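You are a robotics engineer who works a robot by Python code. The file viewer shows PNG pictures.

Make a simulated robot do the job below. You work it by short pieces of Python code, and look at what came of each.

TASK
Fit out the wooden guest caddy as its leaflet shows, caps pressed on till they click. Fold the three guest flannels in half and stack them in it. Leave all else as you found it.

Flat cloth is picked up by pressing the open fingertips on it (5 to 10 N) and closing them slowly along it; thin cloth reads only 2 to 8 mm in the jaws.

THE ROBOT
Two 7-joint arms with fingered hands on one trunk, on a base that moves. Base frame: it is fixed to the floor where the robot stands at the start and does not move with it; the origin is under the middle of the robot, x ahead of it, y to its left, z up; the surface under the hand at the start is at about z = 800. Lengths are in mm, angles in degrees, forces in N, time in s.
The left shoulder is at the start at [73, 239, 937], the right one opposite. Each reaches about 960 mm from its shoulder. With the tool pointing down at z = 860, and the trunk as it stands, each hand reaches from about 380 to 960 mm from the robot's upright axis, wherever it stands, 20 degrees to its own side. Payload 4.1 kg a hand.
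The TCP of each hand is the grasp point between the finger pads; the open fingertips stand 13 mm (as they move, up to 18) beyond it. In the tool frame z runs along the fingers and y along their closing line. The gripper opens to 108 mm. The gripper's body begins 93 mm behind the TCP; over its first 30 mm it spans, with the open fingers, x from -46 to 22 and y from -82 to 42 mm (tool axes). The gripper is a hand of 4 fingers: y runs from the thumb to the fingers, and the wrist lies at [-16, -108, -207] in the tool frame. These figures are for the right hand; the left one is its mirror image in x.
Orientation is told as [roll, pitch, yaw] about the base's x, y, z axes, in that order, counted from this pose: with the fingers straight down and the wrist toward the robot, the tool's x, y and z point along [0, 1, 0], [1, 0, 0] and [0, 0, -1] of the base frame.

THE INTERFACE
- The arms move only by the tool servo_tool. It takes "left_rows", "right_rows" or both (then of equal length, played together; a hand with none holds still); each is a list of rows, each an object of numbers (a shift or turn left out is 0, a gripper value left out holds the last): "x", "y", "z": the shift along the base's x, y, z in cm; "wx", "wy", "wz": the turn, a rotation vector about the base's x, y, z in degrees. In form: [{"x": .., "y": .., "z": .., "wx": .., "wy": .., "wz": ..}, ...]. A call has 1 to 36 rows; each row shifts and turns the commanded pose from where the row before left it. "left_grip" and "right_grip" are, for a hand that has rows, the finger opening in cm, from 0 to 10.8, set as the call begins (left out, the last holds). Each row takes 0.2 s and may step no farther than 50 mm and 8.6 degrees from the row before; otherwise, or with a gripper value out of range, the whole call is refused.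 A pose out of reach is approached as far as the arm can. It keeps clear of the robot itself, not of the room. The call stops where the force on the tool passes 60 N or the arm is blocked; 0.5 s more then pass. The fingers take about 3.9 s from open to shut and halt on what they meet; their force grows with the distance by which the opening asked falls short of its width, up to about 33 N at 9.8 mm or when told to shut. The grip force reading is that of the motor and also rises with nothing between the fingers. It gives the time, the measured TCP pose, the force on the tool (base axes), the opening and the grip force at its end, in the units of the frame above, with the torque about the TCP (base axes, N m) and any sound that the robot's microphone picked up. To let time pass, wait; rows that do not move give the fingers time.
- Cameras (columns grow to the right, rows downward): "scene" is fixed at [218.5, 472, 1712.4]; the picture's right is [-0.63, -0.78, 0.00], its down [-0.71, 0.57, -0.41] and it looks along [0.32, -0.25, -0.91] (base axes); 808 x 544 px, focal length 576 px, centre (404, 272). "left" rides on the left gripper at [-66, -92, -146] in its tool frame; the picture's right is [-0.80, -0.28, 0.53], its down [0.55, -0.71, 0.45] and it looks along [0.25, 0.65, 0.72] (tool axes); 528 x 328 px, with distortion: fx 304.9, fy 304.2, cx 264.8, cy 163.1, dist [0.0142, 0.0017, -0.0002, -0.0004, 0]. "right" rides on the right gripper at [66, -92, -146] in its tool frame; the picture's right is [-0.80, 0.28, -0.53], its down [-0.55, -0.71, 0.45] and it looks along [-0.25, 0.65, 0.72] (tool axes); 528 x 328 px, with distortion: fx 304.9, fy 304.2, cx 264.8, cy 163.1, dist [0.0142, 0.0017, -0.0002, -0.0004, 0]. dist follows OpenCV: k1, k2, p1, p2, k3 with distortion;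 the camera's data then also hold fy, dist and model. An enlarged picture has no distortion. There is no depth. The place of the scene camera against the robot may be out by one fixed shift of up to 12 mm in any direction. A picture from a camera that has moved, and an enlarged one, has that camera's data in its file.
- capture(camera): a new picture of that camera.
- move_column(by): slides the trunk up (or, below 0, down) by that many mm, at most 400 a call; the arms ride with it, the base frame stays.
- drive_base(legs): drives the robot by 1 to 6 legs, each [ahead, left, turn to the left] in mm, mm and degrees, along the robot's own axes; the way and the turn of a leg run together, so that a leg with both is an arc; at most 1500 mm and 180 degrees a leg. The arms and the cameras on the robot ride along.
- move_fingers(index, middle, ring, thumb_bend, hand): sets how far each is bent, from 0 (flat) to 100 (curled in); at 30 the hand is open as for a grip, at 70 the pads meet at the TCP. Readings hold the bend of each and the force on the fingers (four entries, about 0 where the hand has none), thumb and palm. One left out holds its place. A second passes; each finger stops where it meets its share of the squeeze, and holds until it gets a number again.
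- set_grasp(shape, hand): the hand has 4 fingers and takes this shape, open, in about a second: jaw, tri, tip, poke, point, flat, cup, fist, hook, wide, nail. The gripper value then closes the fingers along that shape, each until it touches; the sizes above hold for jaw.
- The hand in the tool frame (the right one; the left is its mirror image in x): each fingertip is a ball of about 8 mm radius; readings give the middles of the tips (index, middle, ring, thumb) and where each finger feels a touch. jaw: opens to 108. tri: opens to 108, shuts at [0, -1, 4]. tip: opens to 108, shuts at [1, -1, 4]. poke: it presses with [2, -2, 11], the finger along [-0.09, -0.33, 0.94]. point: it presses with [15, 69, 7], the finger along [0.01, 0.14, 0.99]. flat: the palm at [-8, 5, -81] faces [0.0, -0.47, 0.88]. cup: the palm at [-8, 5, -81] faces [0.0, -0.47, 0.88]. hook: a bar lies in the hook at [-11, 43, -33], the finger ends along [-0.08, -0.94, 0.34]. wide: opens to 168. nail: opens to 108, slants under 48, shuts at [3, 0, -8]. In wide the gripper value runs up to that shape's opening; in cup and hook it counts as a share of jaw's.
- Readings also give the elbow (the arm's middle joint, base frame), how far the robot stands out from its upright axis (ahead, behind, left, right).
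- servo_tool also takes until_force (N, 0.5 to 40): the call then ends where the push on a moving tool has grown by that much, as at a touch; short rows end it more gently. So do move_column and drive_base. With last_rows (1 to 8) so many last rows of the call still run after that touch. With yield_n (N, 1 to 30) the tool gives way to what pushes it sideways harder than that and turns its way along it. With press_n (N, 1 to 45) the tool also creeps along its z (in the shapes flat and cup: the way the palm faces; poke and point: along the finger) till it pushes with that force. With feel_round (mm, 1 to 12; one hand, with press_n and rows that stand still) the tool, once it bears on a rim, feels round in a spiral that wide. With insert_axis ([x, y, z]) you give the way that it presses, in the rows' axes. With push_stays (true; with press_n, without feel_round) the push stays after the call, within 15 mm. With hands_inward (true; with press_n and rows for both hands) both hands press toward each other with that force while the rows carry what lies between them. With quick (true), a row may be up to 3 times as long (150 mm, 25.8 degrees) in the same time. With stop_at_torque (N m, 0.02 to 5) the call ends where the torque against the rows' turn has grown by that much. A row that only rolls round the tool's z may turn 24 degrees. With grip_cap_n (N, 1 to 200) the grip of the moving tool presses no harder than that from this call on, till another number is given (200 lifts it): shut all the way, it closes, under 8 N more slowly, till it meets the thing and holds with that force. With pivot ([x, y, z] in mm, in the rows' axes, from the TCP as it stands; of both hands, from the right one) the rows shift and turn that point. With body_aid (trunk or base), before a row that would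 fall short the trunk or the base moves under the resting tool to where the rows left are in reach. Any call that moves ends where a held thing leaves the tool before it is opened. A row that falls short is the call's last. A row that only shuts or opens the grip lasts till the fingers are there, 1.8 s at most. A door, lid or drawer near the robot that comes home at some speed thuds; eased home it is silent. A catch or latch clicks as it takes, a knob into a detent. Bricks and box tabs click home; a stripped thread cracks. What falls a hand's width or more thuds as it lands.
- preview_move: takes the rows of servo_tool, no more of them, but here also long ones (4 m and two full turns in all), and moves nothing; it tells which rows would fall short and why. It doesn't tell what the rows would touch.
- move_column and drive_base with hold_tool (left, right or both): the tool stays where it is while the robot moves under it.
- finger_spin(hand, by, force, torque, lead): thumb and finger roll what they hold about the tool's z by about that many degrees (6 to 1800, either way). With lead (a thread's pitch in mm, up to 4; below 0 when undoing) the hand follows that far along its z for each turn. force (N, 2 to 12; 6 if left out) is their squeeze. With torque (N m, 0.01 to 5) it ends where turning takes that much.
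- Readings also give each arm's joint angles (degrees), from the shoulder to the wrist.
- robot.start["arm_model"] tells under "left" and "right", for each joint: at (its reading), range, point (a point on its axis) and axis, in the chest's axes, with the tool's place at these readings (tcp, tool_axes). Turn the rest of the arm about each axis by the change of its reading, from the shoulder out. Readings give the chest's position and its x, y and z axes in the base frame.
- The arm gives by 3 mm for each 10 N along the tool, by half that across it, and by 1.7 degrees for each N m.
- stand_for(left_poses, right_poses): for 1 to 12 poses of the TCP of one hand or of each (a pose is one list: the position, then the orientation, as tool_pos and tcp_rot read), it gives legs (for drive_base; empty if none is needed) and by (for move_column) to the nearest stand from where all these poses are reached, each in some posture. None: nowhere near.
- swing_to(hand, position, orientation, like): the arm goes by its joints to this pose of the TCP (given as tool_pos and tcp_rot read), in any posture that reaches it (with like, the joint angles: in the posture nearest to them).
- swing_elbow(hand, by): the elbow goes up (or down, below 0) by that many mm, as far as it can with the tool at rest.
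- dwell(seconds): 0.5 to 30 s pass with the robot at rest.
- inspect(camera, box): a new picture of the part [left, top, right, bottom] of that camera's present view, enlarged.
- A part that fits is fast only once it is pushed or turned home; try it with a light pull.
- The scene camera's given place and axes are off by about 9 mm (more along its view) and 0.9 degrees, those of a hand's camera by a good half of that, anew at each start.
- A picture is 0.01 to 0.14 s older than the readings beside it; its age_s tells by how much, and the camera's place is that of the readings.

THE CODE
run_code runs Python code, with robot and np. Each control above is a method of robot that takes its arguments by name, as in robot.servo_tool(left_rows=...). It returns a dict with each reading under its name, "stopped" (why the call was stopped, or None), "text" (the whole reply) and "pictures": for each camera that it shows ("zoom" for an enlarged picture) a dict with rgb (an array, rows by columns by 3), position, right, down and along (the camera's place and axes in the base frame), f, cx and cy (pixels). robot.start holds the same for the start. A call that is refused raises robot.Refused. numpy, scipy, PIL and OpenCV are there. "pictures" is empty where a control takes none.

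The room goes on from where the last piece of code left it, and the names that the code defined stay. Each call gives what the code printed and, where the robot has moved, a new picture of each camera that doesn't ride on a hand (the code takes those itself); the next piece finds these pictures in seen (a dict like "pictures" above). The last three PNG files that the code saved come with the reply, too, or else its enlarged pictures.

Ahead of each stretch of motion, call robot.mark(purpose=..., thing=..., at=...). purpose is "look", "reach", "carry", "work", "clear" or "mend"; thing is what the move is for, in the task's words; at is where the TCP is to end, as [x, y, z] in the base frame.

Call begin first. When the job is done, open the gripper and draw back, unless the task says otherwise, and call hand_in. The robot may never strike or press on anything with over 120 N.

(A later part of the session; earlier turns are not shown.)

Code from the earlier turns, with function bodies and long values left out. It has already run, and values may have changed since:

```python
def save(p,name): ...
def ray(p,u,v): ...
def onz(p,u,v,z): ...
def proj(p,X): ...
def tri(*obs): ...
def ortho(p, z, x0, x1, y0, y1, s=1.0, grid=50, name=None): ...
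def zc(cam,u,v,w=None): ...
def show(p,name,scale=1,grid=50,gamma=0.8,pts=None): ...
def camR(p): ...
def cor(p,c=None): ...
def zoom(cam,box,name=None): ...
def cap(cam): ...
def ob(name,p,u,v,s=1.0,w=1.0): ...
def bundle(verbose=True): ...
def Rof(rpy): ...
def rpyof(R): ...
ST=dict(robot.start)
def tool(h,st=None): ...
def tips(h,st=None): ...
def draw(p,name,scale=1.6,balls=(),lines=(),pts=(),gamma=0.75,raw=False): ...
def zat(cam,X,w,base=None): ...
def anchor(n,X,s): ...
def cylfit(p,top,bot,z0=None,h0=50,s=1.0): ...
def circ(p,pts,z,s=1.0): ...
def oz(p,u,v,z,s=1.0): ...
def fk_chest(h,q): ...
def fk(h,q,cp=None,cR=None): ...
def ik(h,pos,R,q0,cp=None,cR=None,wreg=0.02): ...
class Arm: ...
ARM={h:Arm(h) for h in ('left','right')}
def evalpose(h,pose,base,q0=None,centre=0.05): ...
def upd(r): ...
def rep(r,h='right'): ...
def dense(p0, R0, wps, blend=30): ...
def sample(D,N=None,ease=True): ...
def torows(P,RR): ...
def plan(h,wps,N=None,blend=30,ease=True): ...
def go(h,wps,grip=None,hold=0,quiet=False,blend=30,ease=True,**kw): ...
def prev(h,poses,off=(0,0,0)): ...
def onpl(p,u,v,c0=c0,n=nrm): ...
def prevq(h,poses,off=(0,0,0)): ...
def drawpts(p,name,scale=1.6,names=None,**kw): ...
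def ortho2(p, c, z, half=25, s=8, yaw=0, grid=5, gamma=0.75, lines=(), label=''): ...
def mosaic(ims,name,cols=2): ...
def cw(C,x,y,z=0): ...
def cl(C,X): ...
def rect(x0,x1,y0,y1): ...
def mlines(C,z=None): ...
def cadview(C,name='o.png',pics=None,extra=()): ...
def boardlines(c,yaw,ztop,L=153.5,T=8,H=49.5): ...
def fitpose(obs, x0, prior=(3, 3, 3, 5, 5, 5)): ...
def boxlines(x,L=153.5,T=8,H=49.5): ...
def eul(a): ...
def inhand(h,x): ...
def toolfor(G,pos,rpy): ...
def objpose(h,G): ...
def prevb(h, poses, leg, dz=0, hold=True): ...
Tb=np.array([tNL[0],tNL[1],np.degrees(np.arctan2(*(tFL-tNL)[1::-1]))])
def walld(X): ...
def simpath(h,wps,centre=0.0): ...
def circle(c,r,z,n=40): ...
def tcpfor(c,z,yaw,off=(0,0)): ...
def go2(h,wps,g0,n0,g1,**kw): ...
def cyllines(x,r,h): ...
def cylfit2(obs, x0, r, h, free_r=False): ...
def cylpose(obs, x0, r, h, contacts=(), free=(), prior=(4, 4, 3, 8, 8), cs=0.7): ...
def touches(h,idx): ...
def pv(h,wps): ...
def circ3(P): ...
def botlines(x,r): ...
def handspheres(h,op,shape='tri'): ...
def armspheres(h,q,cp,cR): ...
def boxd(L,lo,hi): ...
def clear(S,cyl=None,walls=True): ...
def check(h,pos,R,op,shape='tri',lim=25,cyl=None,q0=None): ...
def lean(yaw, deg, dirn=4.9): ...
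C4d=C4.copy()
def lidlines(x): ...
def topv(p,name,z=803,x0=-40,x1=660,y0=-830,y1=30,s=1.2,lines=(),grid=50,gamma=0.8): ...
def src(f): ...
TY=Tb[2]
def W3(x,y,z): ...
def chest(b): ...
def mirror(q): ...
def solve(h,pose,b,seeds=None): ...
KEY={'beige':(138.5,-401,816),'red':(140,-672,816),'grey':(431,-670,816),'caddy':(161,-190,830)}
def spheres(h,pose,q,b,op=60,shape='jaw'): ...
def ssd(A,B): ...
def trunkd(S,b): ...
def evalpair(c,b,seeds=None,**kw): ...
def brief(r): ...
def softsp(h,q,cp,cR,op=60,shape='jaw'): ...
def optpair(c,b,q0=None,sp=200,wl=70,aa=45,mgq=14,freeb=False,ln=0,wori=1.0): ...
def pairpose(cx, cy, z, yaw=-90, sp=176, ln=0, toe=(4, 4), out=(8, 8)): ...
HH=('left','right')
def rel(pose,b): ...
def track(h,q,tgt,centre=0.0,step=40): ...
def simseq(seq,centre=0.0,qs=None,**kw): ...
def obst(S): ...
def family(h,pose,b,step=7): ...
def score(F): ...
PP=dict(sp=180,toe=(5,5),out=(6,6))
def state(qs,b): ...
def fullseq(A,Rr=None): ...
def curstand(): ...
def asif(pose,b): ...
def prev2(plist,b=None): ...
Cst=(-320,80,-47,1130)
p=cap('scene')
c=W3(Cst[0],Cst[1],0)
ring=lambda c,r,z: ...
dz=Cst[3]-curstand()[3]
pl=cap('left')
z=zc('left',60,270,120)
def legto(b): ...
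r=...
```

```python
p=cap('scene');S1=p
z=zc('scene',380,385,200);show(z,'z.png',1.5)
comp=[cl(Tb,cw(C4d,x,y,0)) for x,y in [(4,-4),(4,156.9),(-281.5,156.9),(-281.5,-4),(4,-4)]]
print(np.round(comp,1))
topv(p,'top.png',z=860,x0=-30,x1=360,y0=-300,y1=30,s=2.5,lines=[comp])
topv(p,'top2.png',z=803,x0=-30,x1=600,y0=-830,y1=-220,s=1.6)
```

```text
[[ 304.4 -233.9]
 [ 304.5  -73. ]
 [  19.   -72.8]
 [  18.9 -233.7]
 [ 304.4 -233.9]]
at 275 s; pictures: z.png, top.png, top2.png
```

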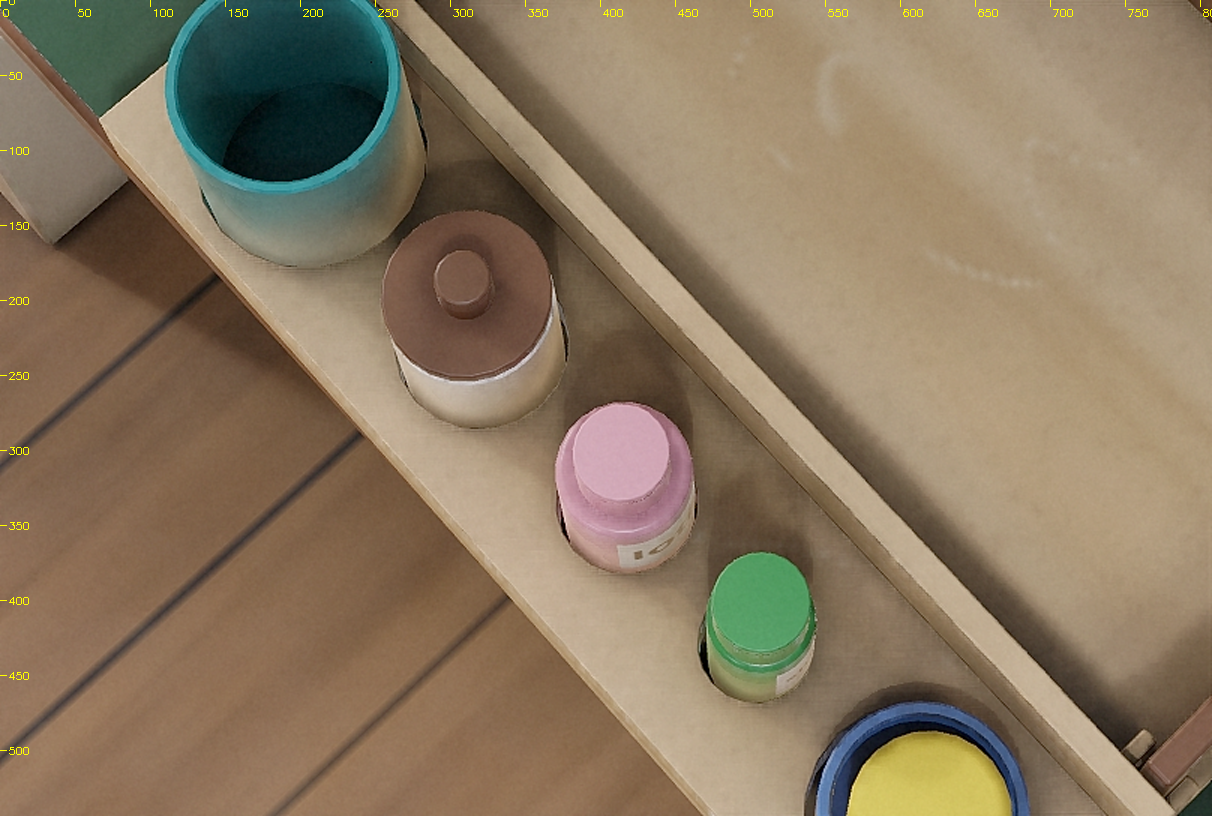

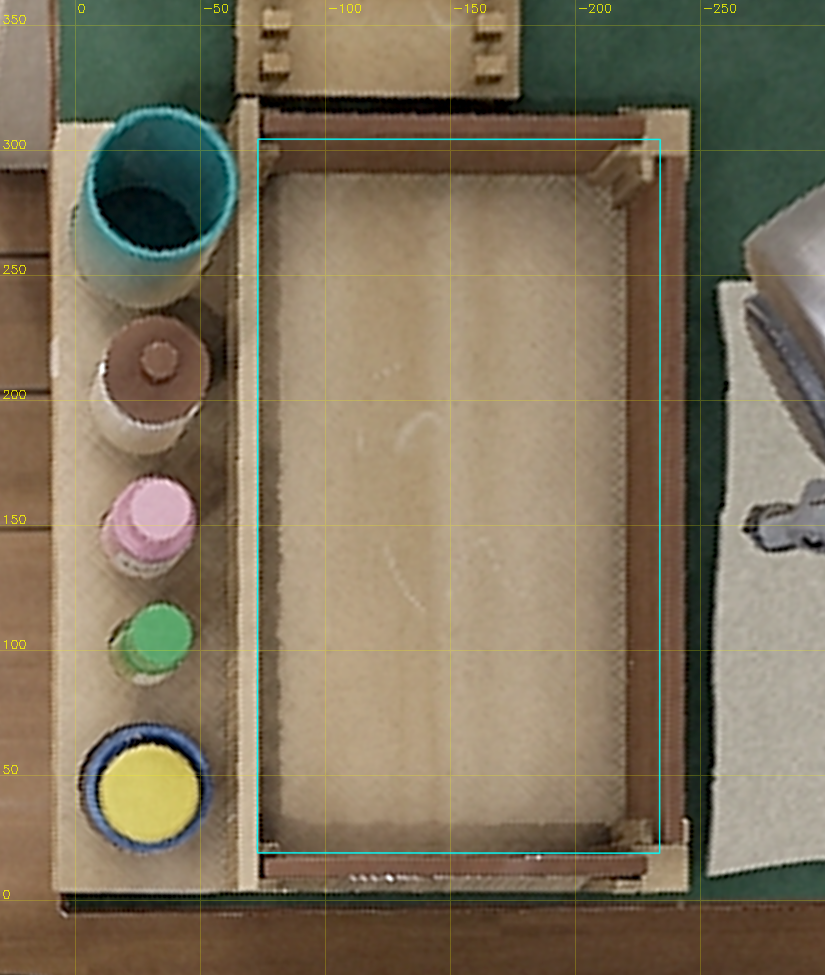

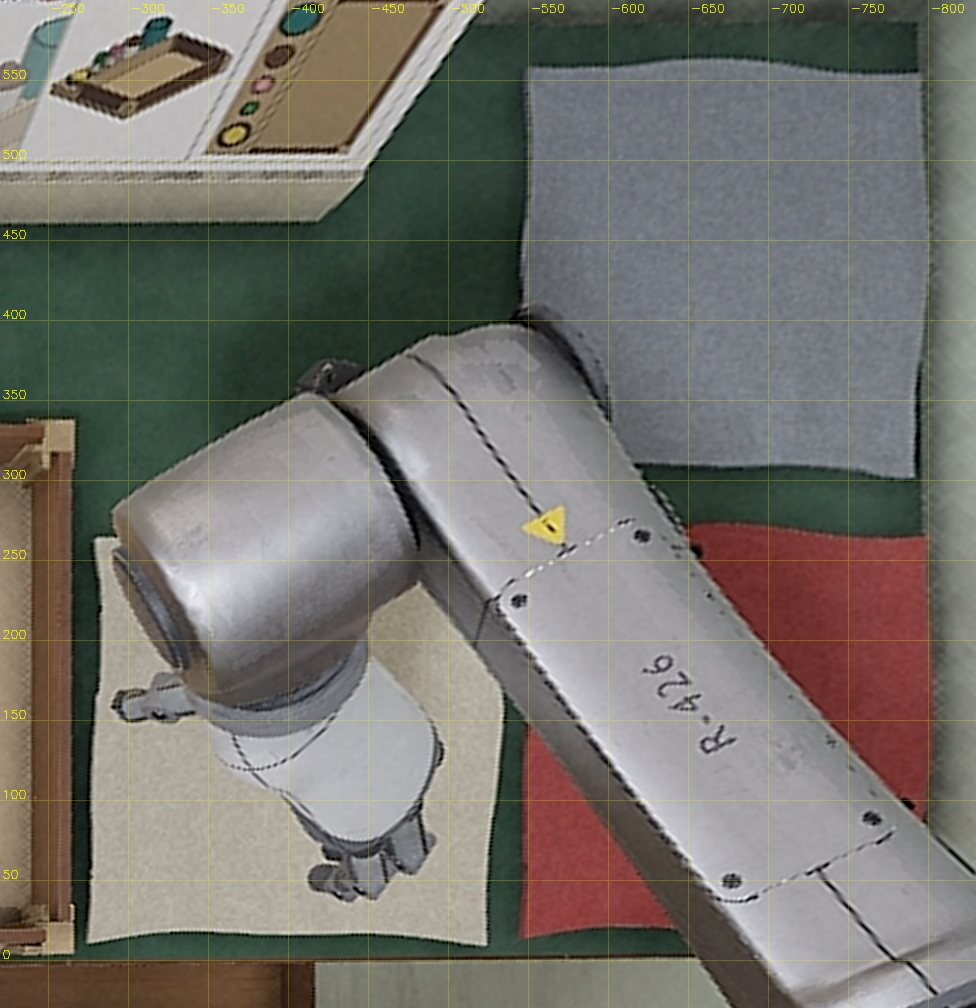

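```python
PP=dict(sp=180,toe=(5,5),out=(5,5),ln=-2)
def paths2(W,N=None,blend=30,ease=True):
    D={h:dense(*tool(h),W[h],blend) for h in W}
    N=N or max(len(sample(D[h],None,ease)[0])-1 for h in W)
    return {h:sample(D[h],N,ease) for h in W}
def wp2(L,**kw):
    # L: list of (cx,cy,z,step[,dict of pairpose args[,blend]])
    W={h:[] for h in HH}
    for l in L:
        k=dict(PP);k.update(kw)
        if len(l)>4: k.update(l[4])
        o=pairpose(*l[:3],**k)
        for h in HH: W[h].append((o[h][0],o[h][1],l[3])+tuple(l[5:6]))
    return W
def sim2(W,centre=0.0,every=3,**kw):
    Pp=paths2(W,**kw);b=curstand();cp=np.array(ST['chest position']);cR=np.array(ST['chest axes']).T
    qs={h:np.array(ST[h+'_joint angles'],float) for h in HH};n=len(next(iter(Pp.values()))[0])
    for i in range(n):
        E=[]
        for h in Pp:
            qs[h],e,_=ARM[h].ik(cR.T@(Pp[h][0][i]-cp),cR.T@Pp[h][1][i].as_matrix(),qs[h],it=12,centre=centre);E.append(round(e))
        if i%every==0 or i==n-1: print(' ',i,E,state(qs,b))
    return qs
def prevrows(W,**kw):
    Pp=paths2(W,**kw);return '\n'.join(l for l in robot.preview_move(**{h+'_rows':torows(*Pp[h])[:36] for h in Pp})['text'].split('\n') if 'fingertips' not in l)
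def go2(W,grip=None,hold=0,N=None,blend=30,ease=True,quiet=False,**kw):
    Pp=paths2(W,N,blend,ease);rows={h:torows(*Pp[h])+[dict(x=0)]*hold for h in Pp}
    while len(next(iter(rows.values()))):
        a={h+'_rows':rows[h][:36] for h in rows};rows={h:rows[h][36:] for h in rows}
        if grip is not None: a.update({h+'_grip':grip/10 for h in rows})
        r=upd(robot.servo_tool(**a,**kw))
        if r['stopped']: break
    if not quiet: rep(r,'both');print(state({h:np.array(ST[h+'_joint angles']) for h in HH},curstand()))
    return r
FY=-91.5
W=wp2([(141,-380,960,40,{},80),(141,-402.7,870,30)],yaw=FY)
print(prevrows(W))
for cen in (0,0.01): qs=sim2(W,cen);print(qs)
```

```text
every row is in reach
  0 [0, 0] l mg16(j6) ob[897, 288, 312, 217] tr493 ez28 | r mg15(j6) ob[401, 323, 250, 355] tr356 ez202 | aa239
  3 [0, 0] l mg18(j4) ob[823, 245, 323, 226] tr481 ez72 | r mg20(j6) ob[381, 345, 247, 379] tr367 ez209 | aa192
  6 [0, 0] l mg16(j4) ob[726, 220, 286, 233] tr480 ez34 | r mg26(j6) ob[357, 373, 234, 411] tr383 ez215 | aa145
  9 [0, 0] l mg22(j4) ob[626, 213, 223, 208] tr495 ez-22 | r mg32(j6) ob[334, 400, 220, 443] tr398 ez217 | aa113
  12 [0, 0] l mg33(j4) ob[523, 174, 131, 213] tr527 ez-60 | r mg37(j3) ob[314, 418, 200, 468] tr406 ez210 | aa73
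  15 [0, 0] l mg45(j6) ob[442, 161, 74, 235] tr503 ez-88 | r mg35(j3) ob[304, 407, 162, 469] tr417 ez184 | aa46
  18 [0, 0] l mg50(j6) ob[422, 164, 39, 241] tr488 ez-121 | r mg33(j3) ob[299, 396, 131, 467] tr424 ez161 | aa36
{'left': array([ 57.9,  38.2, -46.6,  91.2,  68.2, -64.1,   7.4]), 'right': array([ 110.4,   29.9, -113. ,   97.5, -106.3,   72.1,  -46. ])}
  0 [0, 0] l mg17(j6) ob[897, 288, 315, 217] tr493 ez33 | r mg16(j6) ob[406, 324, 250, 355] tr351 ez207 | aa239
  3 [0, 0] l mg19(j4) ob[823, 245, 336, 226] tr481 ez102 | r mg24(j6) ob[399, 346, 247, 380] tr351 ez227 | aa192
  6 [0, 0] l mg15(j2) ob[726, 220, 313, 233] tr458 ez249 | r mg31(j6) ob[376, 374, 234, 412] tr365 ez234 | aa145
  9 [0, 0] l mg3(j2) ob[626, 213, 266, 236] tr444 ez249 | r mg36(j3) ob[347, 400, 220, 443] tr387 ez230 | aa113
  12 [71, 0] l mg0(j1) ob[564, 180, 261, 207] tr473 ez189 | r mg36(j3) ob[318, 418, 200, 468] tr406 ez214 | aa124
  15 [218, 0] l mg0(j1) ob[573, 136, 272, 158] tr473 ez188 | r mg36(j3) ob[300, 407, 162, 469] tr417 ez179 | aa188
  18 [288, 0] l mg0(j1) ob[588, 109, 246, 142] tr475 ez185 | r mg37(j3) ob[289, 397, 131, 468] tr424 ez148 | aa214
{'left': array([-66. , 147. ,  59.5,  92.4, 125.6, -12. ,  -4. ]), 'right': array([ 107.9,   31.1, -109.6,   97.7, -108.3,   75.1,  -47. ])}
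at 275 s; pictures: scene
```

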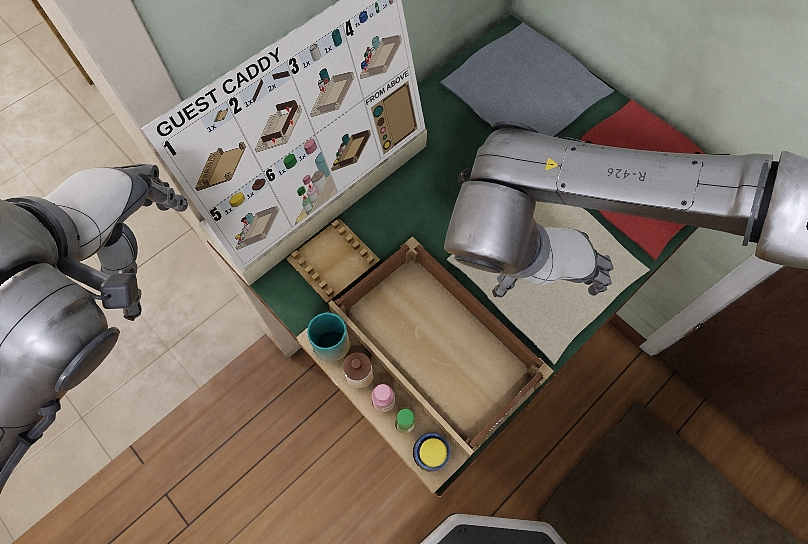

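```python
W=wp2([(141,-402.7,930,40)],yaw=FY)
r=go2(W,grip=76)
print(r['chest position'])
for c in HH: show(cap(c),c+'.png',1.6)
```

```text
t=279.7 stop=None 
 left pos [474.3, 18.7, 930.7] rot [-4.8, -2.0, -91.7] F [-0.3, -2.3, 0.0] T [0.37, 0.11, -0.1] open 75.5 gf 0.0 ff [0.0, 0.0, 0.0, 0.0, 0.1, 0.0]
   tips [[-8.2, 44.4, 4.5], [9.9, 45.1, 4.0], [28.0, 45.9, 0.2], [5.4, -44.0, 3.1]] q [62.0, 39.9, -43.7, 94.1, 71.0, -69.4, 10.1] elbow [469.0, 463.0, 1036.0]
 right pos [295.8, 8.0, 929.9] rot [4.6, -1.7, -81.8] F [-0.4, 1.4, 0.5] T [0.07, -0.16, -0.18] open 76.2 gf 0.0 ff [0.0, 0.0, 0.1, 0.1, 0.0, 0.0]
   tips [[8.9, 44.7, 4.8], [-10.4, 46.2, 3.7], [-27.8, 46.0, -0.5], [-5.0, -46.3, 3.7]] q [115.5, 34.2, -110.4, 99.4, -101.2, 74.6, -50.8] elbow [21.0, -32.1, 1330.0] 
  ["left joints allow a turn about the tool's z of: [80.0, -40.0]", "right joints allow a turn about the tool's z of: [280.0, -80.0]"]
l mg45(j6) ob[422, 164, 65, 243] tr497 ez-91 | r mg36(j3) ob[298, 421, 191, 475] tr420 ez200 | aa35
[-107.2, 454.6, 1130.2]
at 280 s; pictures: scene, left.png, right.png
```

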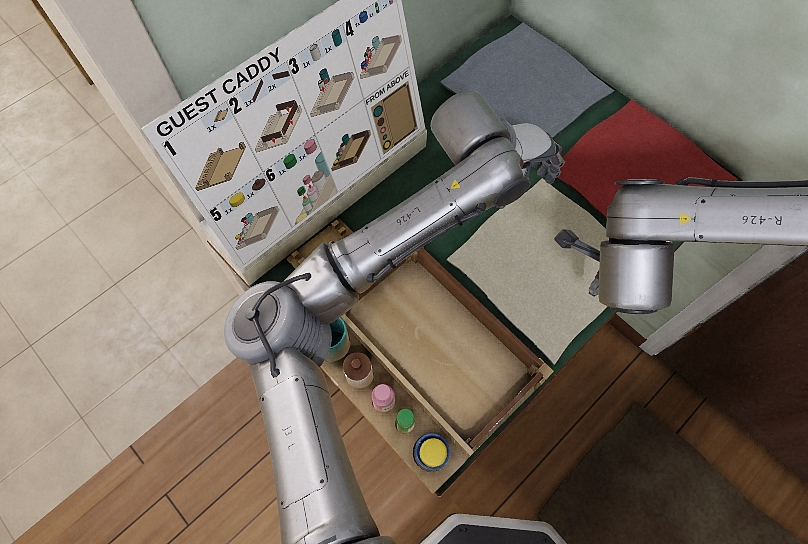

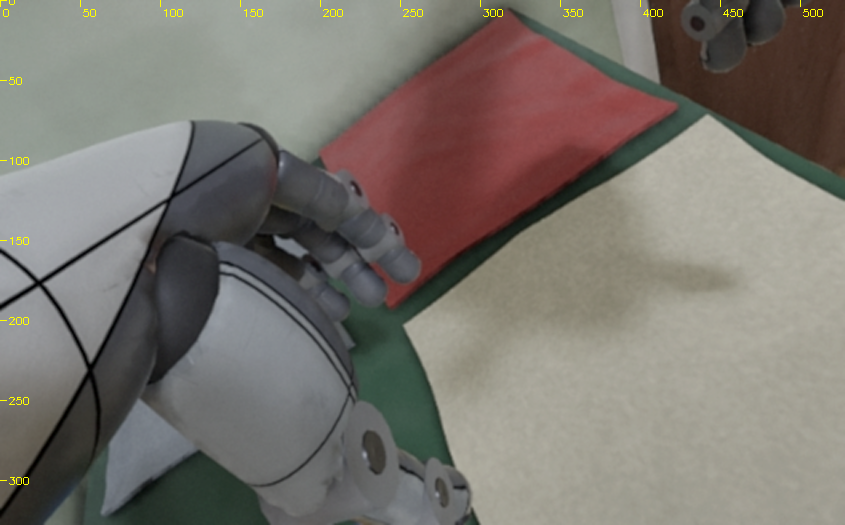

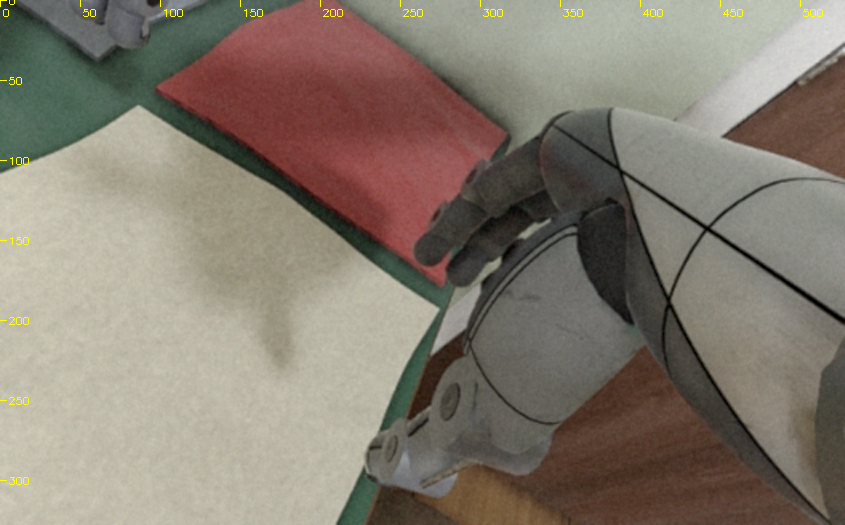

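```python
def swiv(h,q,dz):
    t,R,P,Ax=ARM[h].fk(q);z0=P[3,2]
    for k in range(200):
        t1,R1,P,Ax=ARM[h].fk(q)
        if (P[3,2]-z0-dz)*np.sign(dz)>0: break
        J=np.vstack([np.cross(Ax,t1-P).T,Ax.T*300]);n=np.linalg.svd(J)[2][-1]
        dzdn=sum(n[i]*np.cross(Ax[i],P[3]-P[i])[2] for i in range(3))
        q,e,_=ARM[h].ik(t,R,q+2*n*np.sign(dzdn*dz),it=5)
    return q
b=curstand();Pst=(b[0]+30,b[1]-190,b[2]-2,b[3])
for dz in (50,80,110):
    qs={h:np.array(ST[h+'_joint angles'],float) for h in HH};qs['left']=swiv('left',qs['left'],dz);print(dz,qs['left'].round())
    sq=[('beige',KEY['beige'],b),('up',(141,-402,965),b),('cad_hi',(161,-95,965),b),('cad_mid',(161,-95,900),b),('cad_lo',(161,-185,835),b),('',(161,-200,930),b),('mid',(142,-480,930),b),('red_hi',(142,-672,900),Pst),('red',KEY['red'],Pst),('',(142,-672,965),Pst),('',(142,-480,965),b),('cad_hi',(161,-95,965),b),('cad_lo',(161,-185,835),b)]
    q2=simseq(sq,0,qs,**PP);print(q2['left'].round())
```

```text
50 [ 69.  46. -56.  95.  78. -59.  13.]
  beige   e[0, 0] l mg53(j4) ob[423, 158, 56, 242] tr498 ez-105 | r mg31(j3) ob[294, 381, 83, 468] tr422 ez122 | aa37
  up      e[0, 0] l mg48(j4) ob[424, 167, 131, 225] tr514 ez-26 | r mg37(j3) ob[301, 433, 221, 478] tr420 ez218 | aa37
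  cad_hi  e[0, 0] l mg11(j4) ob[731, 180, 176, 226] tr483 ez61 | r mg26(j2) ob[491, 393, 176, 440] tr280 ez218 | aa27
  cad_mid e[0, 0] l mg11(j4) ob[731, 162, 111, 226] tr483 ez29 | r mg21(j2) ob[501, 372, 111, 438] tr280 ez178 | aa24
  cad_lo  e[0, 0] l mg22(j4) ob[641, 144, 52, 224] tr499 ez-63 | r mg25(j2) ob[445, 354, 52, 438] tr306 ez144 | aa27
  mid     e[0, 0] l mg55(j6) ob[346, 188, 113, 245] tr486 ez-40 | r mg30(j3) ob[281, 429, 221, 483] tr439 ez198 | aa36
  red_hi  e[0, 0] l mg58(j6) ob[154, 156, 128, 229] tr490 ez-60 | r mg29(j3) ob[86, 450, 205, 479] tr442 ez187 | aa37
  red     e[0, 0] l mg56(j2) ob[153, 156, 85, 242] tr477 ez-104 | r mg26(j3) ob[80, 421, 121, 473] tr452 ez131 | aa37
  cad_hi  e[0, 0] l mg11(j4) ob[731, 180, 176, 226] tr483 ez58 | r mg26(j2) ob[506, 393, 176, 440] tr275 ez233 | aa27
  cad_lo  e[0, 0] l mg22(j4) ob[641, 144, 52, 225] tr499 ez-66 | r mg24(j2) ob[460, 354, 52, 438] tr306 ez156 | aa26
[ 41.  72. -51. 122.  73. -47.  12.]
80 [ 74.  49. -64.  95.  81. -53.  14.]
  beige   e[0, 0] l mg53(j4) ob[423, 158, 83, 234] tr506 ez-76 | r mg31(j3) ob[294, 381, 83, 468] tr422 ez122 | aa37
  up      e[0, 0] l mg48(j4) ob[424, 172, 163, 222] tr518 ez4 | r mg37(j3) ob[301, 433, 221, 478] tr420 ez218 | aa37
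  cad_hi  e[0, 0] l mg11(j4) ob[731, 180, 176, 226] tr483 ez85 | r mg26(j2) ob[491, 393, 176, 440] tr280 ez218 | aa26
  cad_mid e[0, 0] l mg11(j4) ob[731, 162, 111, 226] tr483 ez57 | r mg21(j2) ob[501, 372, 111, 438] tr280 ez178 | aa24
  cad_lo  e[0, 0] l mg21(j4) ob[641, 144, 52, 217] tr499 ez-25 | r mg25(j2) ob[445, 354, 52, 438] tr306 ez144 | aa28
  mid     e[0, 0] l mg59(j2) ob[346, 188, 139, 245] tr491 ez-14 | r mg30(j3) ob[281, 429, 221, 483] tr439 ez198 | aa36
  red_hi  e[0, 0] l mg60(j4) ob[154, 158, 158, 222] tr496 ez-30 | r mg29(j3) ob[86, 450, 205, 479] tr442 ez187 | aa37
  red     e[0, 0] l mg58(j2) ob[153, 156, 113, 233] tr486 ez-76 | r mg26(j3) ob[80, 421, 121, 473] tr452 ez131 | aa37
  cad_hi  e[0, 0] l mg11(j4) ob[731, 180, 176, 226] tr483 ez85 | r mg26(j2) ob[506, 393, 176, 440] tr275 ez233 | aa27
  cad_lo  e[0, 0] l mg21(j4) ob[641, 144, 52, 217] tr499 ez-24 | r mg24(j2) ob[460, 354, 52, 438] tr306 ez156 | aa28
[ 50.  76. -64. 122.  73. -39.  15.]
110 [ 79.  51. -73.  95.  85. -48.  15.]
  beige   e[0, 0] l mg52(j4) ob[423, 158, 83, 229] tr511 ez-47 | r mg31(j3) ob[294, 381, 83, 468] tr422 ez122 | aa38
  up      e[0, 0] l mg48(j4) ob[424, 181, 193, 221] tr518 ez35 | r mg37(j3) ob[301, 433, 221, 478] tr420 ez218 | aa38
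  cad_hi  e[0, 0] l mg10(j4) ob[731, 180, 176, 226] tr483 ez101 | r mg26(j2) ob[491, 393, 176, 440] tr280 ez218 | aa26
  cad_mid e[0, 0] l mg11(j4) ob[731, 162, 111, 225] tr483 ez77 | r mg21(j2) ob[501, 372, 111, 438] tr280 ez178 | aa24
  cad_lo  e[0, 0] l mg21(j4) ob[641, 144, 52, 214] tr499 ez5 | r mg25(j2) ob[445, 354, 52, 438] tr306 ez144 | aa30
  mid     e[0, 0] l mg61(j2) ob[346, 188, 166, 245] tr493 ez12 | r mg30(j3) ob[281, 429, 221, 483] tr439 ez198 | aa36
  red_hi  e[0, 0] l mg60(j4) ob[154, 164, 184, 220] tr499 ez0 | r mg29(j3) ob[86, 450, 205, 479] tr442 ez187 | aa38
  red     e[0, 0] l mg59(j2) ob[153, 160, 121, 229] tr491 ez-47 | r mg26(j3) ob[80, 421, 121, 473] tr452 ez131 | aa38
  cad_hi  e[0, 0] l mg10(j4) ob[731, 180, 176, 226] tr483 ez104 | r mg26(j2) ob[506, 393, 176, 440] tr275 ez233 | aa26
  cad_lo  e[0, 0] l mg21(j4) ob[641, 144, 52, 213] tr499 ez10 | r mg24(j2) ob[460, 354, 52, 438] tr306 ez156 | aa30
[ 60.  78. -77. 122.  73. -32.  18.]
at 280 s; pictures: none, as the robot has not moved
```

```python
r=upd(robot.swing_elbow(hand='left',by=70));print(r['stopped'],r['left_elbow'],r['left_joint angles'],r['left_tool_pos'])
PP['ln']=-0.7
o=pairpose(141,-402.7,821,yaw=FY,**PP)
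for h in HH: print(h,[np.round([*cl(Tb,X),X[2]],1).tolist() for X in np.array(ST[h+'_fingertips'])@o[h][1].T+o[h][0]])
if r['left_elbow'][2]>1085:
    r=go2(wp2([(141,-402.7,821,25)],yaw=FY),hold=1)
    for h in HH: print(h,[np.round([*cl(Tb,X),X[2]],1).tolist() for X in tips(h)])
    for c in HH: show(cap(c),c+'.png',1.6)
```

```text
None [487.0, 478.0, 1101.0] [71.0, 47.4, -60.4, 94.9, 79.3, -56.6, 13.9] [474.9, 19.2, 930.5]
left [[217.4, -448.2, 817.8], [235.3, -451.0, 816.7], [253.5, -453.8, 818.9], [241.0, -362.0, 816.9]]
right [[63.0, -444.4, 817.5], [43.8, -447.1, 817.0], [26.2, -448.0, 819.7], [43.6, -354.5, 816.3]]
t=282.3 stop=None 
 left pos [475.6, 19.8, 821.3] rot [-4.9, -0.8, -91.7] F [-0.3, -1.9, 3.0] T [0.53, -0.08, -0.03] open 75.5 gf 0.0 ff [0.1, 0.0, 0.1, 0.1, 0.0, 0.0]
   tips [[-8.2, 44.4, 4.5], [9.9, 45.1, 4.0], [28.0, 45.9, 0.2], [5.4, -44.0, 3.1]] q [63.3, 42.8, -63.7, 90.2, 72.9, -50.4, 11.0] elbow [474.0, 474.0, 1043.0]
 right pos [295.8, 9.7, 821.8] rot [5.0, -0.9, -81.2] F [0.7, 0.3, -0.5] T [0.01, -0.18, -0.18] open 76.2 gf 0.0 ff [0.0, 0.1, 0.1, 0.1, 0.0, 0.0]
   tips [[8.9, 44.7, 4.8], [-10.4, 46.2, 3.7], [-27.8, 46.0, -0.5], [-5.0, -46.3, 3.7]] q [106.3, 27.5, -114.5, 96.6, -110.1, 70.2, -42.6] elbow [58.0, -34.0, 1260.0] 
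  ["left joints allow a turn about the tool's z of: [70.0, -40.0]", "right joints allow a turn about the tool's z of: [360.0, -190.0]"]
l mg53(j4) ob[418, 161, 74, 238] tr502 ez-86 | r mg32(j3) ob[293, 386, 92, 470] tr421 ez130 | aa37
left [[216.8, -448.1, 818.1], [234.7, -450.9, 817.1], [252.8, -453.7, 819.4], [240.5, -361.8, 817.1]]
right [[62.7, -443.7, 818.5], [43.5, -446.6, 817.9], [25.9, -447.5, 820.6], [42.6, -353.9, 817.0]]
at 282 s; pictures: scene, left.png, right.png
```

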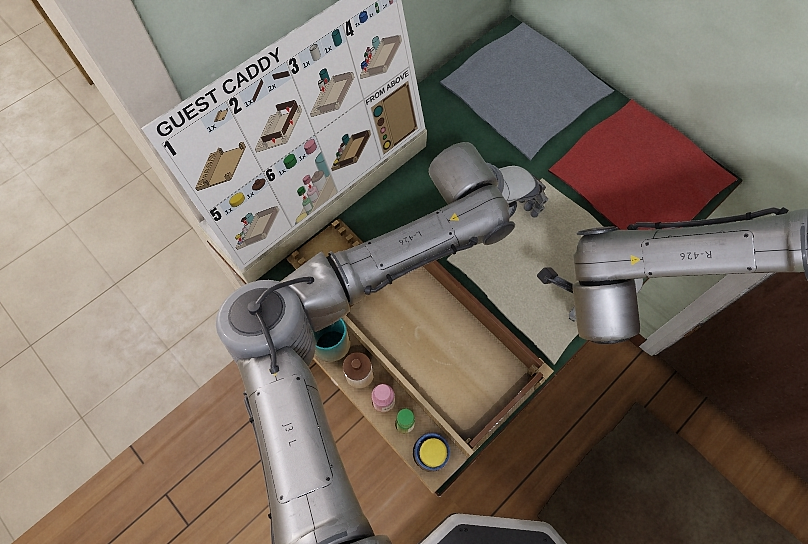

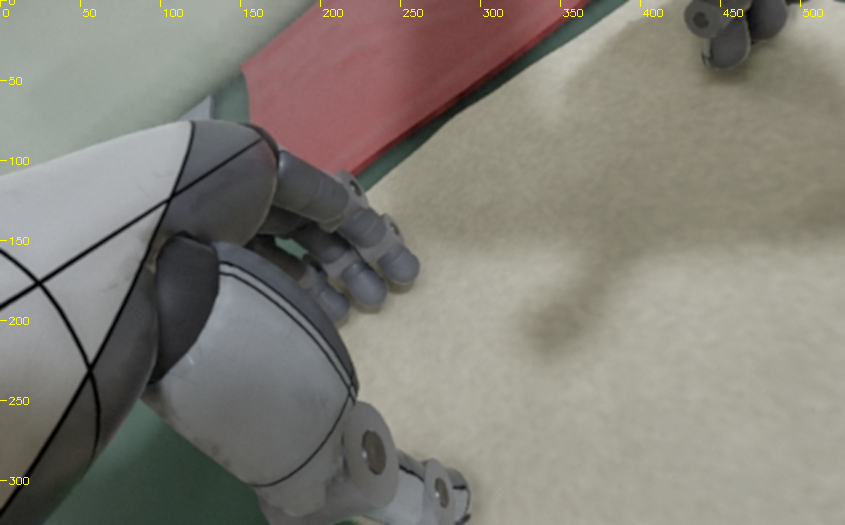

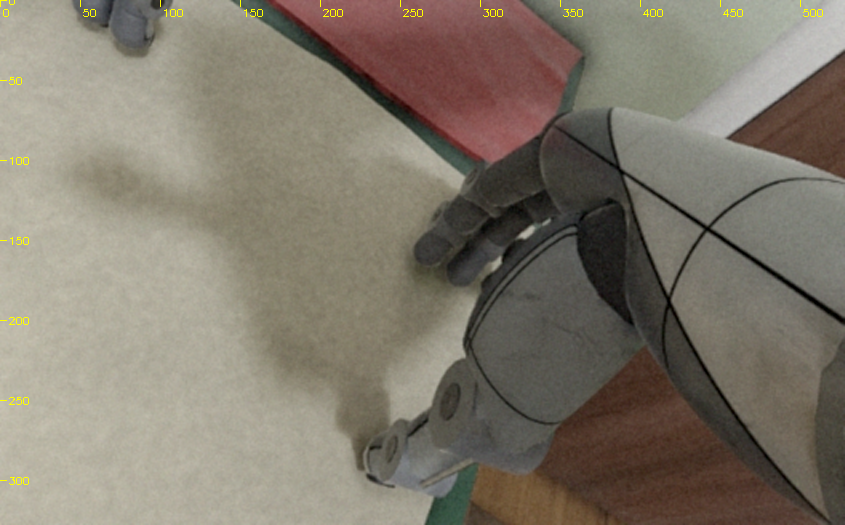

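```python
robot.mark(purpose='work',thing='beige flannel',at=[float(v) for v in pairpose(141,-402.7,814,yaw=FY,**PP)['right'][0]])
Z=[dict(x=0)]
r=upd(robot.servo_tool(left_rows=Z*7,right_rows=Z*7,press_n=8));rep(r,'both')
for h in HH: print(h,[np.round([*cl(Tb,X),X[2]],1).tolist() for X in tips(h)])
```

```text
t=284.2 stop=None 
 left pos [475.1, 19.2, 813.8] rot [-4.8, -0.8, -91.7] F [0.2, -2.3, 5.1] T [0.58, -0.08, -0.1] open 73.6 gf 0.1 ff [0.0, 0.1, 0.1, 0.0, 0.1, 0.1]
   tips [[-8.2, 44.4, 4.5], [9.9, 45.1, 4.0], [28.0, 45.9, 0.2], [5.0, -45.6, 1.6]] q [62.8, 42.3, -63.9, 89.4, 72.5, -49.9, 10.6] elbow [472.0, 473.0, 1038.0]
 right pos [296.6, 9.4, 815.8] rot [5.0, -0.9, -81.3] F [-0.5, -0.1, 8.3] T [0.07, -0.05, 0.0] open 76.2 gf 0.1 ff [0.0, 0.1, 0.1, 0.0, 0.0, 0.0]
   tips [[9.1, 44.7, 4.0], [-10.4, 46.2, 3.7], [-27.8, 46.0, -0.5], [-5.0, -46.3, 3.7]] q [105.6, 27.0, -114.6, 95.8, -110.4, 70.0, -42.6] elbow [61.0, -34.0, 1255.0] 
  ['left_mean force: [0.08, -1.89, 3.54]', 'right_mean force: [0.03, -0.1, 5.57]', "left joints allow a turn about the tool's z of: [70.0, -40.0]", "right joints allow a turn about the tool's z of: [360.0, -190.0]"]
left [[216.3, -448.6, 810.6], [234.2, -451.4, 809.6], [252.3, -454.3, 811.9], [239.9, -360.7, 811.2]]
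right [[63.5, -444.1, 813.3], [44.2, -446.9, 811.9], [26.6, -447.9, 814.6], [43.4, -354.3, 811.0]]
at 284 s; pictures: scene
```

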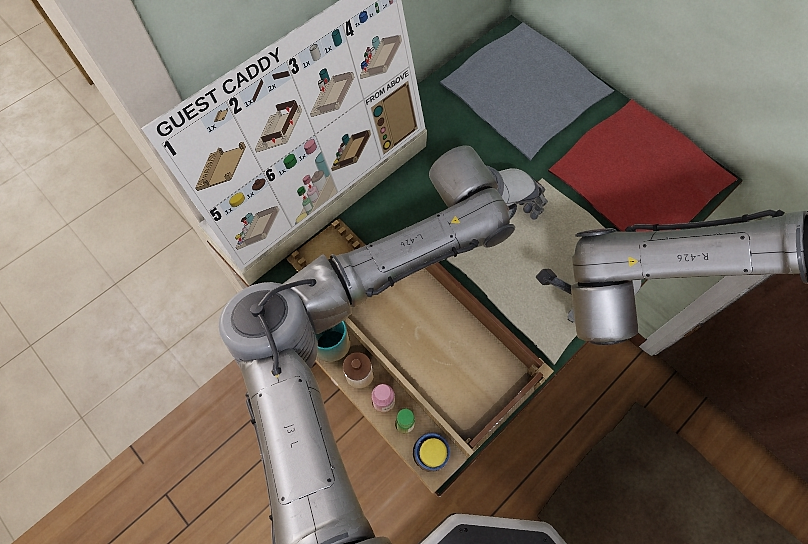

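```python
r=upd(robot.servo_tool(left_rows=Z*3,right_rows=Z*3,press_n=8));rep(r,'both')
if r['left_force'][2]>6 and r['right_force'][2]>6:
    r=upd(robot.servo_tool(left_rows=Z*16,right_rows=Z*16,press_n=8,left_grip=0,right_grip=0,grip_cap_n=20));rep(r,'both')
for h in HH: print(h,[np.round([*cl(Tb,X),X[2]],1).tolist() for X in tips(h)])
for c in HH: show(cap(c),c+'.png',1.6)
show(zc('scene',545,270,260),'z.png',1.3)
```

```text
t=285.0 stop=None 
 left pos [475.1, 19.1, 813.5] rot [-4.8, -0.7, -91.7] F [1.3, -0.1, 8.8] T [0.44, -0.02, -0.09] open 75.8 gf 0.0 ff [0.0, 0.0, 0.0, 0.0, 0.0, 0.0]
   tips [[-8.2, 44.4, 4.5], [9.9, 45.1, 4.0], [28.0, 45.9, 0.2], [5.3, -45.2, 3.0]] q [62.8, 42.2, -63.9, 89.3, 72.5, -49.9, 10.5] elbow [472.0, 472.0, 1038.0]
 right pos [296.5, 9.7, 815.7] rot [5.0, -0.9, -81.3] F [-0.2, -0.3, 7.6] T [0.16, -0.04, 0.0] open 76.2 gf 0.1 ff [0.1, 0.0, 0.0, 0.1, 0.0, 0.1]
   tips [[9.1, 44.7, 4.0], [-10.4, 46.2, 3.7], [-27.8, 46.0, -0.5], [-5.0, -46.3, 3.7]] q [105.6, 26.9, -114.6, 95.8, -110.5, 70.0, -42.6] elbow [61.0, -34.0, 1255.0] 
  ['left_mean force: [0.44, -1.7, 7.56]', 'right_mean force: [-0.35, -0.13, 7.96]', "left joints allow a turn about the tool's z of: [70.0, -40.0]", "right joints allow a turn about the tool's z of: [360.0, -190.0]"]
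t=292.5 stop=None 
 left pos [475.0, 20.1, 813.1] rot [-4.9, -0.7, -91.7] F [-1.3, 0.4, 6.9] T [0.44, 0.15, -0.17] open 0.0 gf 19.9 ff [0.0, 0.0, 0.0, 0.0, 0.0, 0.0]
   tips [[-8.6, 0.3, 4.4], [10.9, 4.0, 3.5], [26.6, 0.1, 0.1], [0.6, -14.5, 2.2]] q [62.7, 42.2, -63.8, 89.2, 72.6, -50.0, 10.4] elbow [472.0, 472.0, 1037.0]
 right pos [297.3, 10.6, 814.6] rot [5.1, -0.8, -81.3] F [-0.3, 1.6, 8.6] T [0.24, -0.06, 0.01] open 4.5 gf 20.1 ff [0.0, 0.0, 0.0, 0.0, 0.0, 0.0]
   tips [[7.9, -2.2, 3.6], [-9.4, 7.0, 0.6], [-28.2, 0.1, 0.8], [-0.2, -17.1, 2.2]] q [105.4, 26.9, -114.6, 95.6, -110.5, 69.8, -42.6] elbow [61.0, -34.0, 1253.0] 
  ['left_mean force: [-0.18, -0.78, 7.77]', 'right_mean force: [-0.18, 2.04, 8.12]', "left joints allow a turn about the tool's z of: [70.0, -40.0]", "right joints allow a turn about the tool's z of: [270.0, -190.0]"]
left [[220.9, -403.9, 809.5], [239.9, -409.8, 808.7], [256.1, -407.7, 810.7], [231.9, -390.2, 810.7]]
right [[60.0, -396.2, 811.7], [43.1, -406.6, 813.3], [24.0, -401.0, 811.3], [50.8, -381.9, 812.2]]
at 293 s; pictures: scene, left.png, right.png, z.png
```

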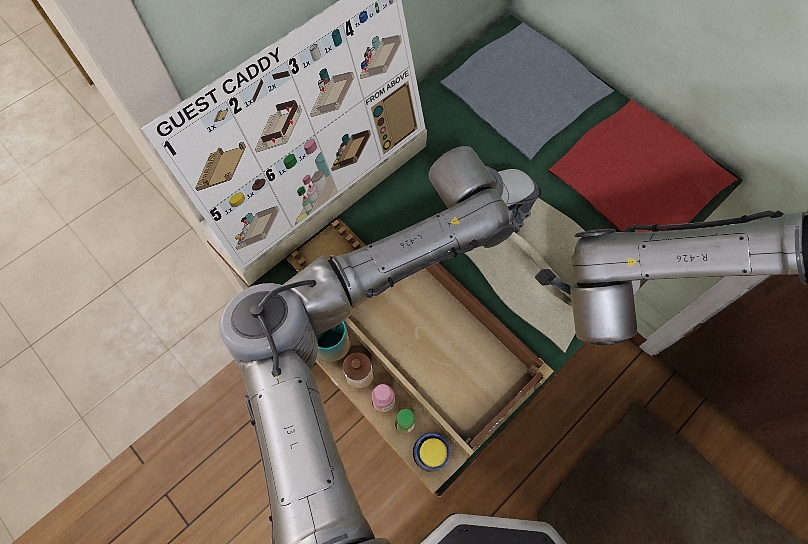

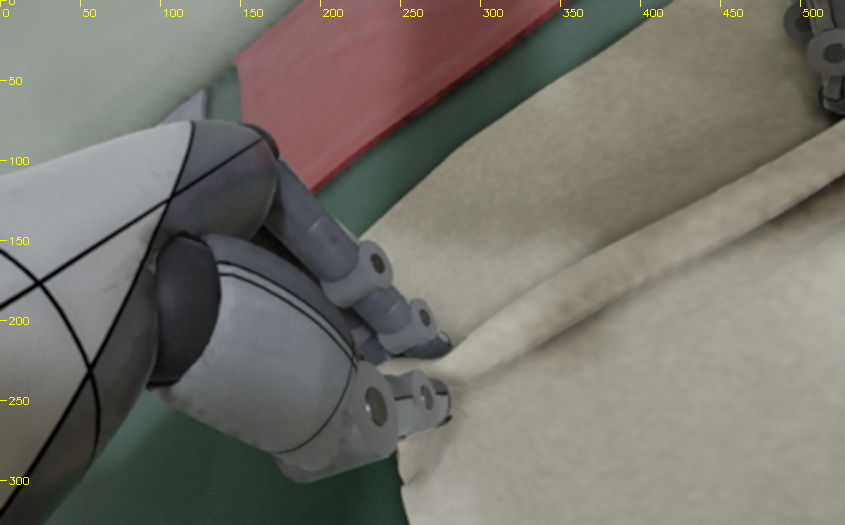

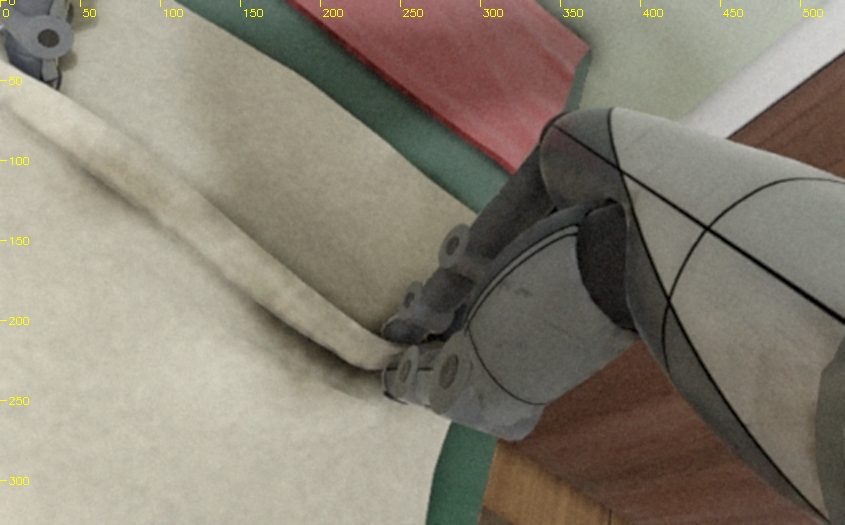

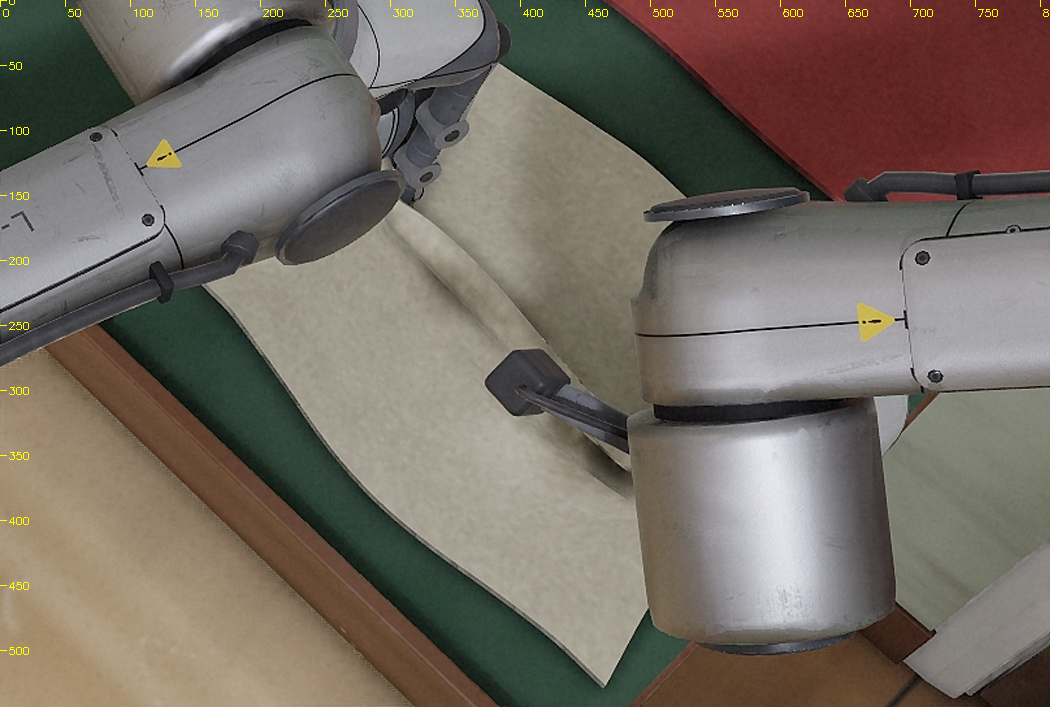

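```python
topv(cap('scene'),'top.png',z=803,x0=-30,x1=330,y0=-600,y1=-220,s=2.2)
robot.mark(purpose='carry',thing='beige flannel',at=[float(v) for v in pairpose(161,-185,835,**PP)['right'][0]])
r=go2(wp2([(141,-402,850,10),(143,-395,960,18)],yaw=FY),hold=2)
for c in HH: show(cap(c),c+'.png',1.6)
```

```text
t=295.8 stop=None 
 left pos [477.5, 26.5, 956.5] rot [-5.0, -0.8, -91.7] F [-0.6, -2.1, -0.7] T [0.25, 0.07, -0.25] open 0.0 gf 20.1 ff [0.1, 0.1, 0.1, 0.0, 0.1, 0.0]
   tips [[-8.6, 0.3, 4.4], [10.9, 4.0, 3.5], [27.5, 0.8, -0.2], [0.6, -14.5, 2.2]] q [72.7, 48.3, -58.4, 95.1, 81.9, -60.3, 13.4] elbow [488.0, 479.0, 1114.0]
 right pos [298.2, 15.5, 956.2] rot [5.0, -0.9, -81.8] F [-1.0, 0.5, -2.5] T [-0.28, -0.49, -0.1] open 4.2 gf 19.6 ff [0.1, 0.0, 0.0, 0.0, 0.0, 0.0]
   tips [[7.9, -2.2, 3.6], [-9.4, 7.0, 0.6], [-28.2, 0.1, 0.8], [-0.2, -17.1, 2.2]] q [117.8, 35.5, -109.1, 99.3, -98.2, 75.3, -53.0] elbow [13.0, -29.0, 1344.0] 
  ['left_mean force: [-0.46, -2.1, -0.76]', 'right_mean force: [-0.66, 0.46, -2.64]', "left joints allow a turn about the tool's z of: [80.0, -40.0]", "right joints allow a turn about the tool's z of: [280.0, -80.0]"]
l mg48(j4) ob[426, 168, 144, 223] tr516 ez-13 | r mg37(j3) ob[302, 429, 217, 475] tr418 ez216 | aa36
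at 296 s; pictures: scene, top.png, left.png, right.png
```

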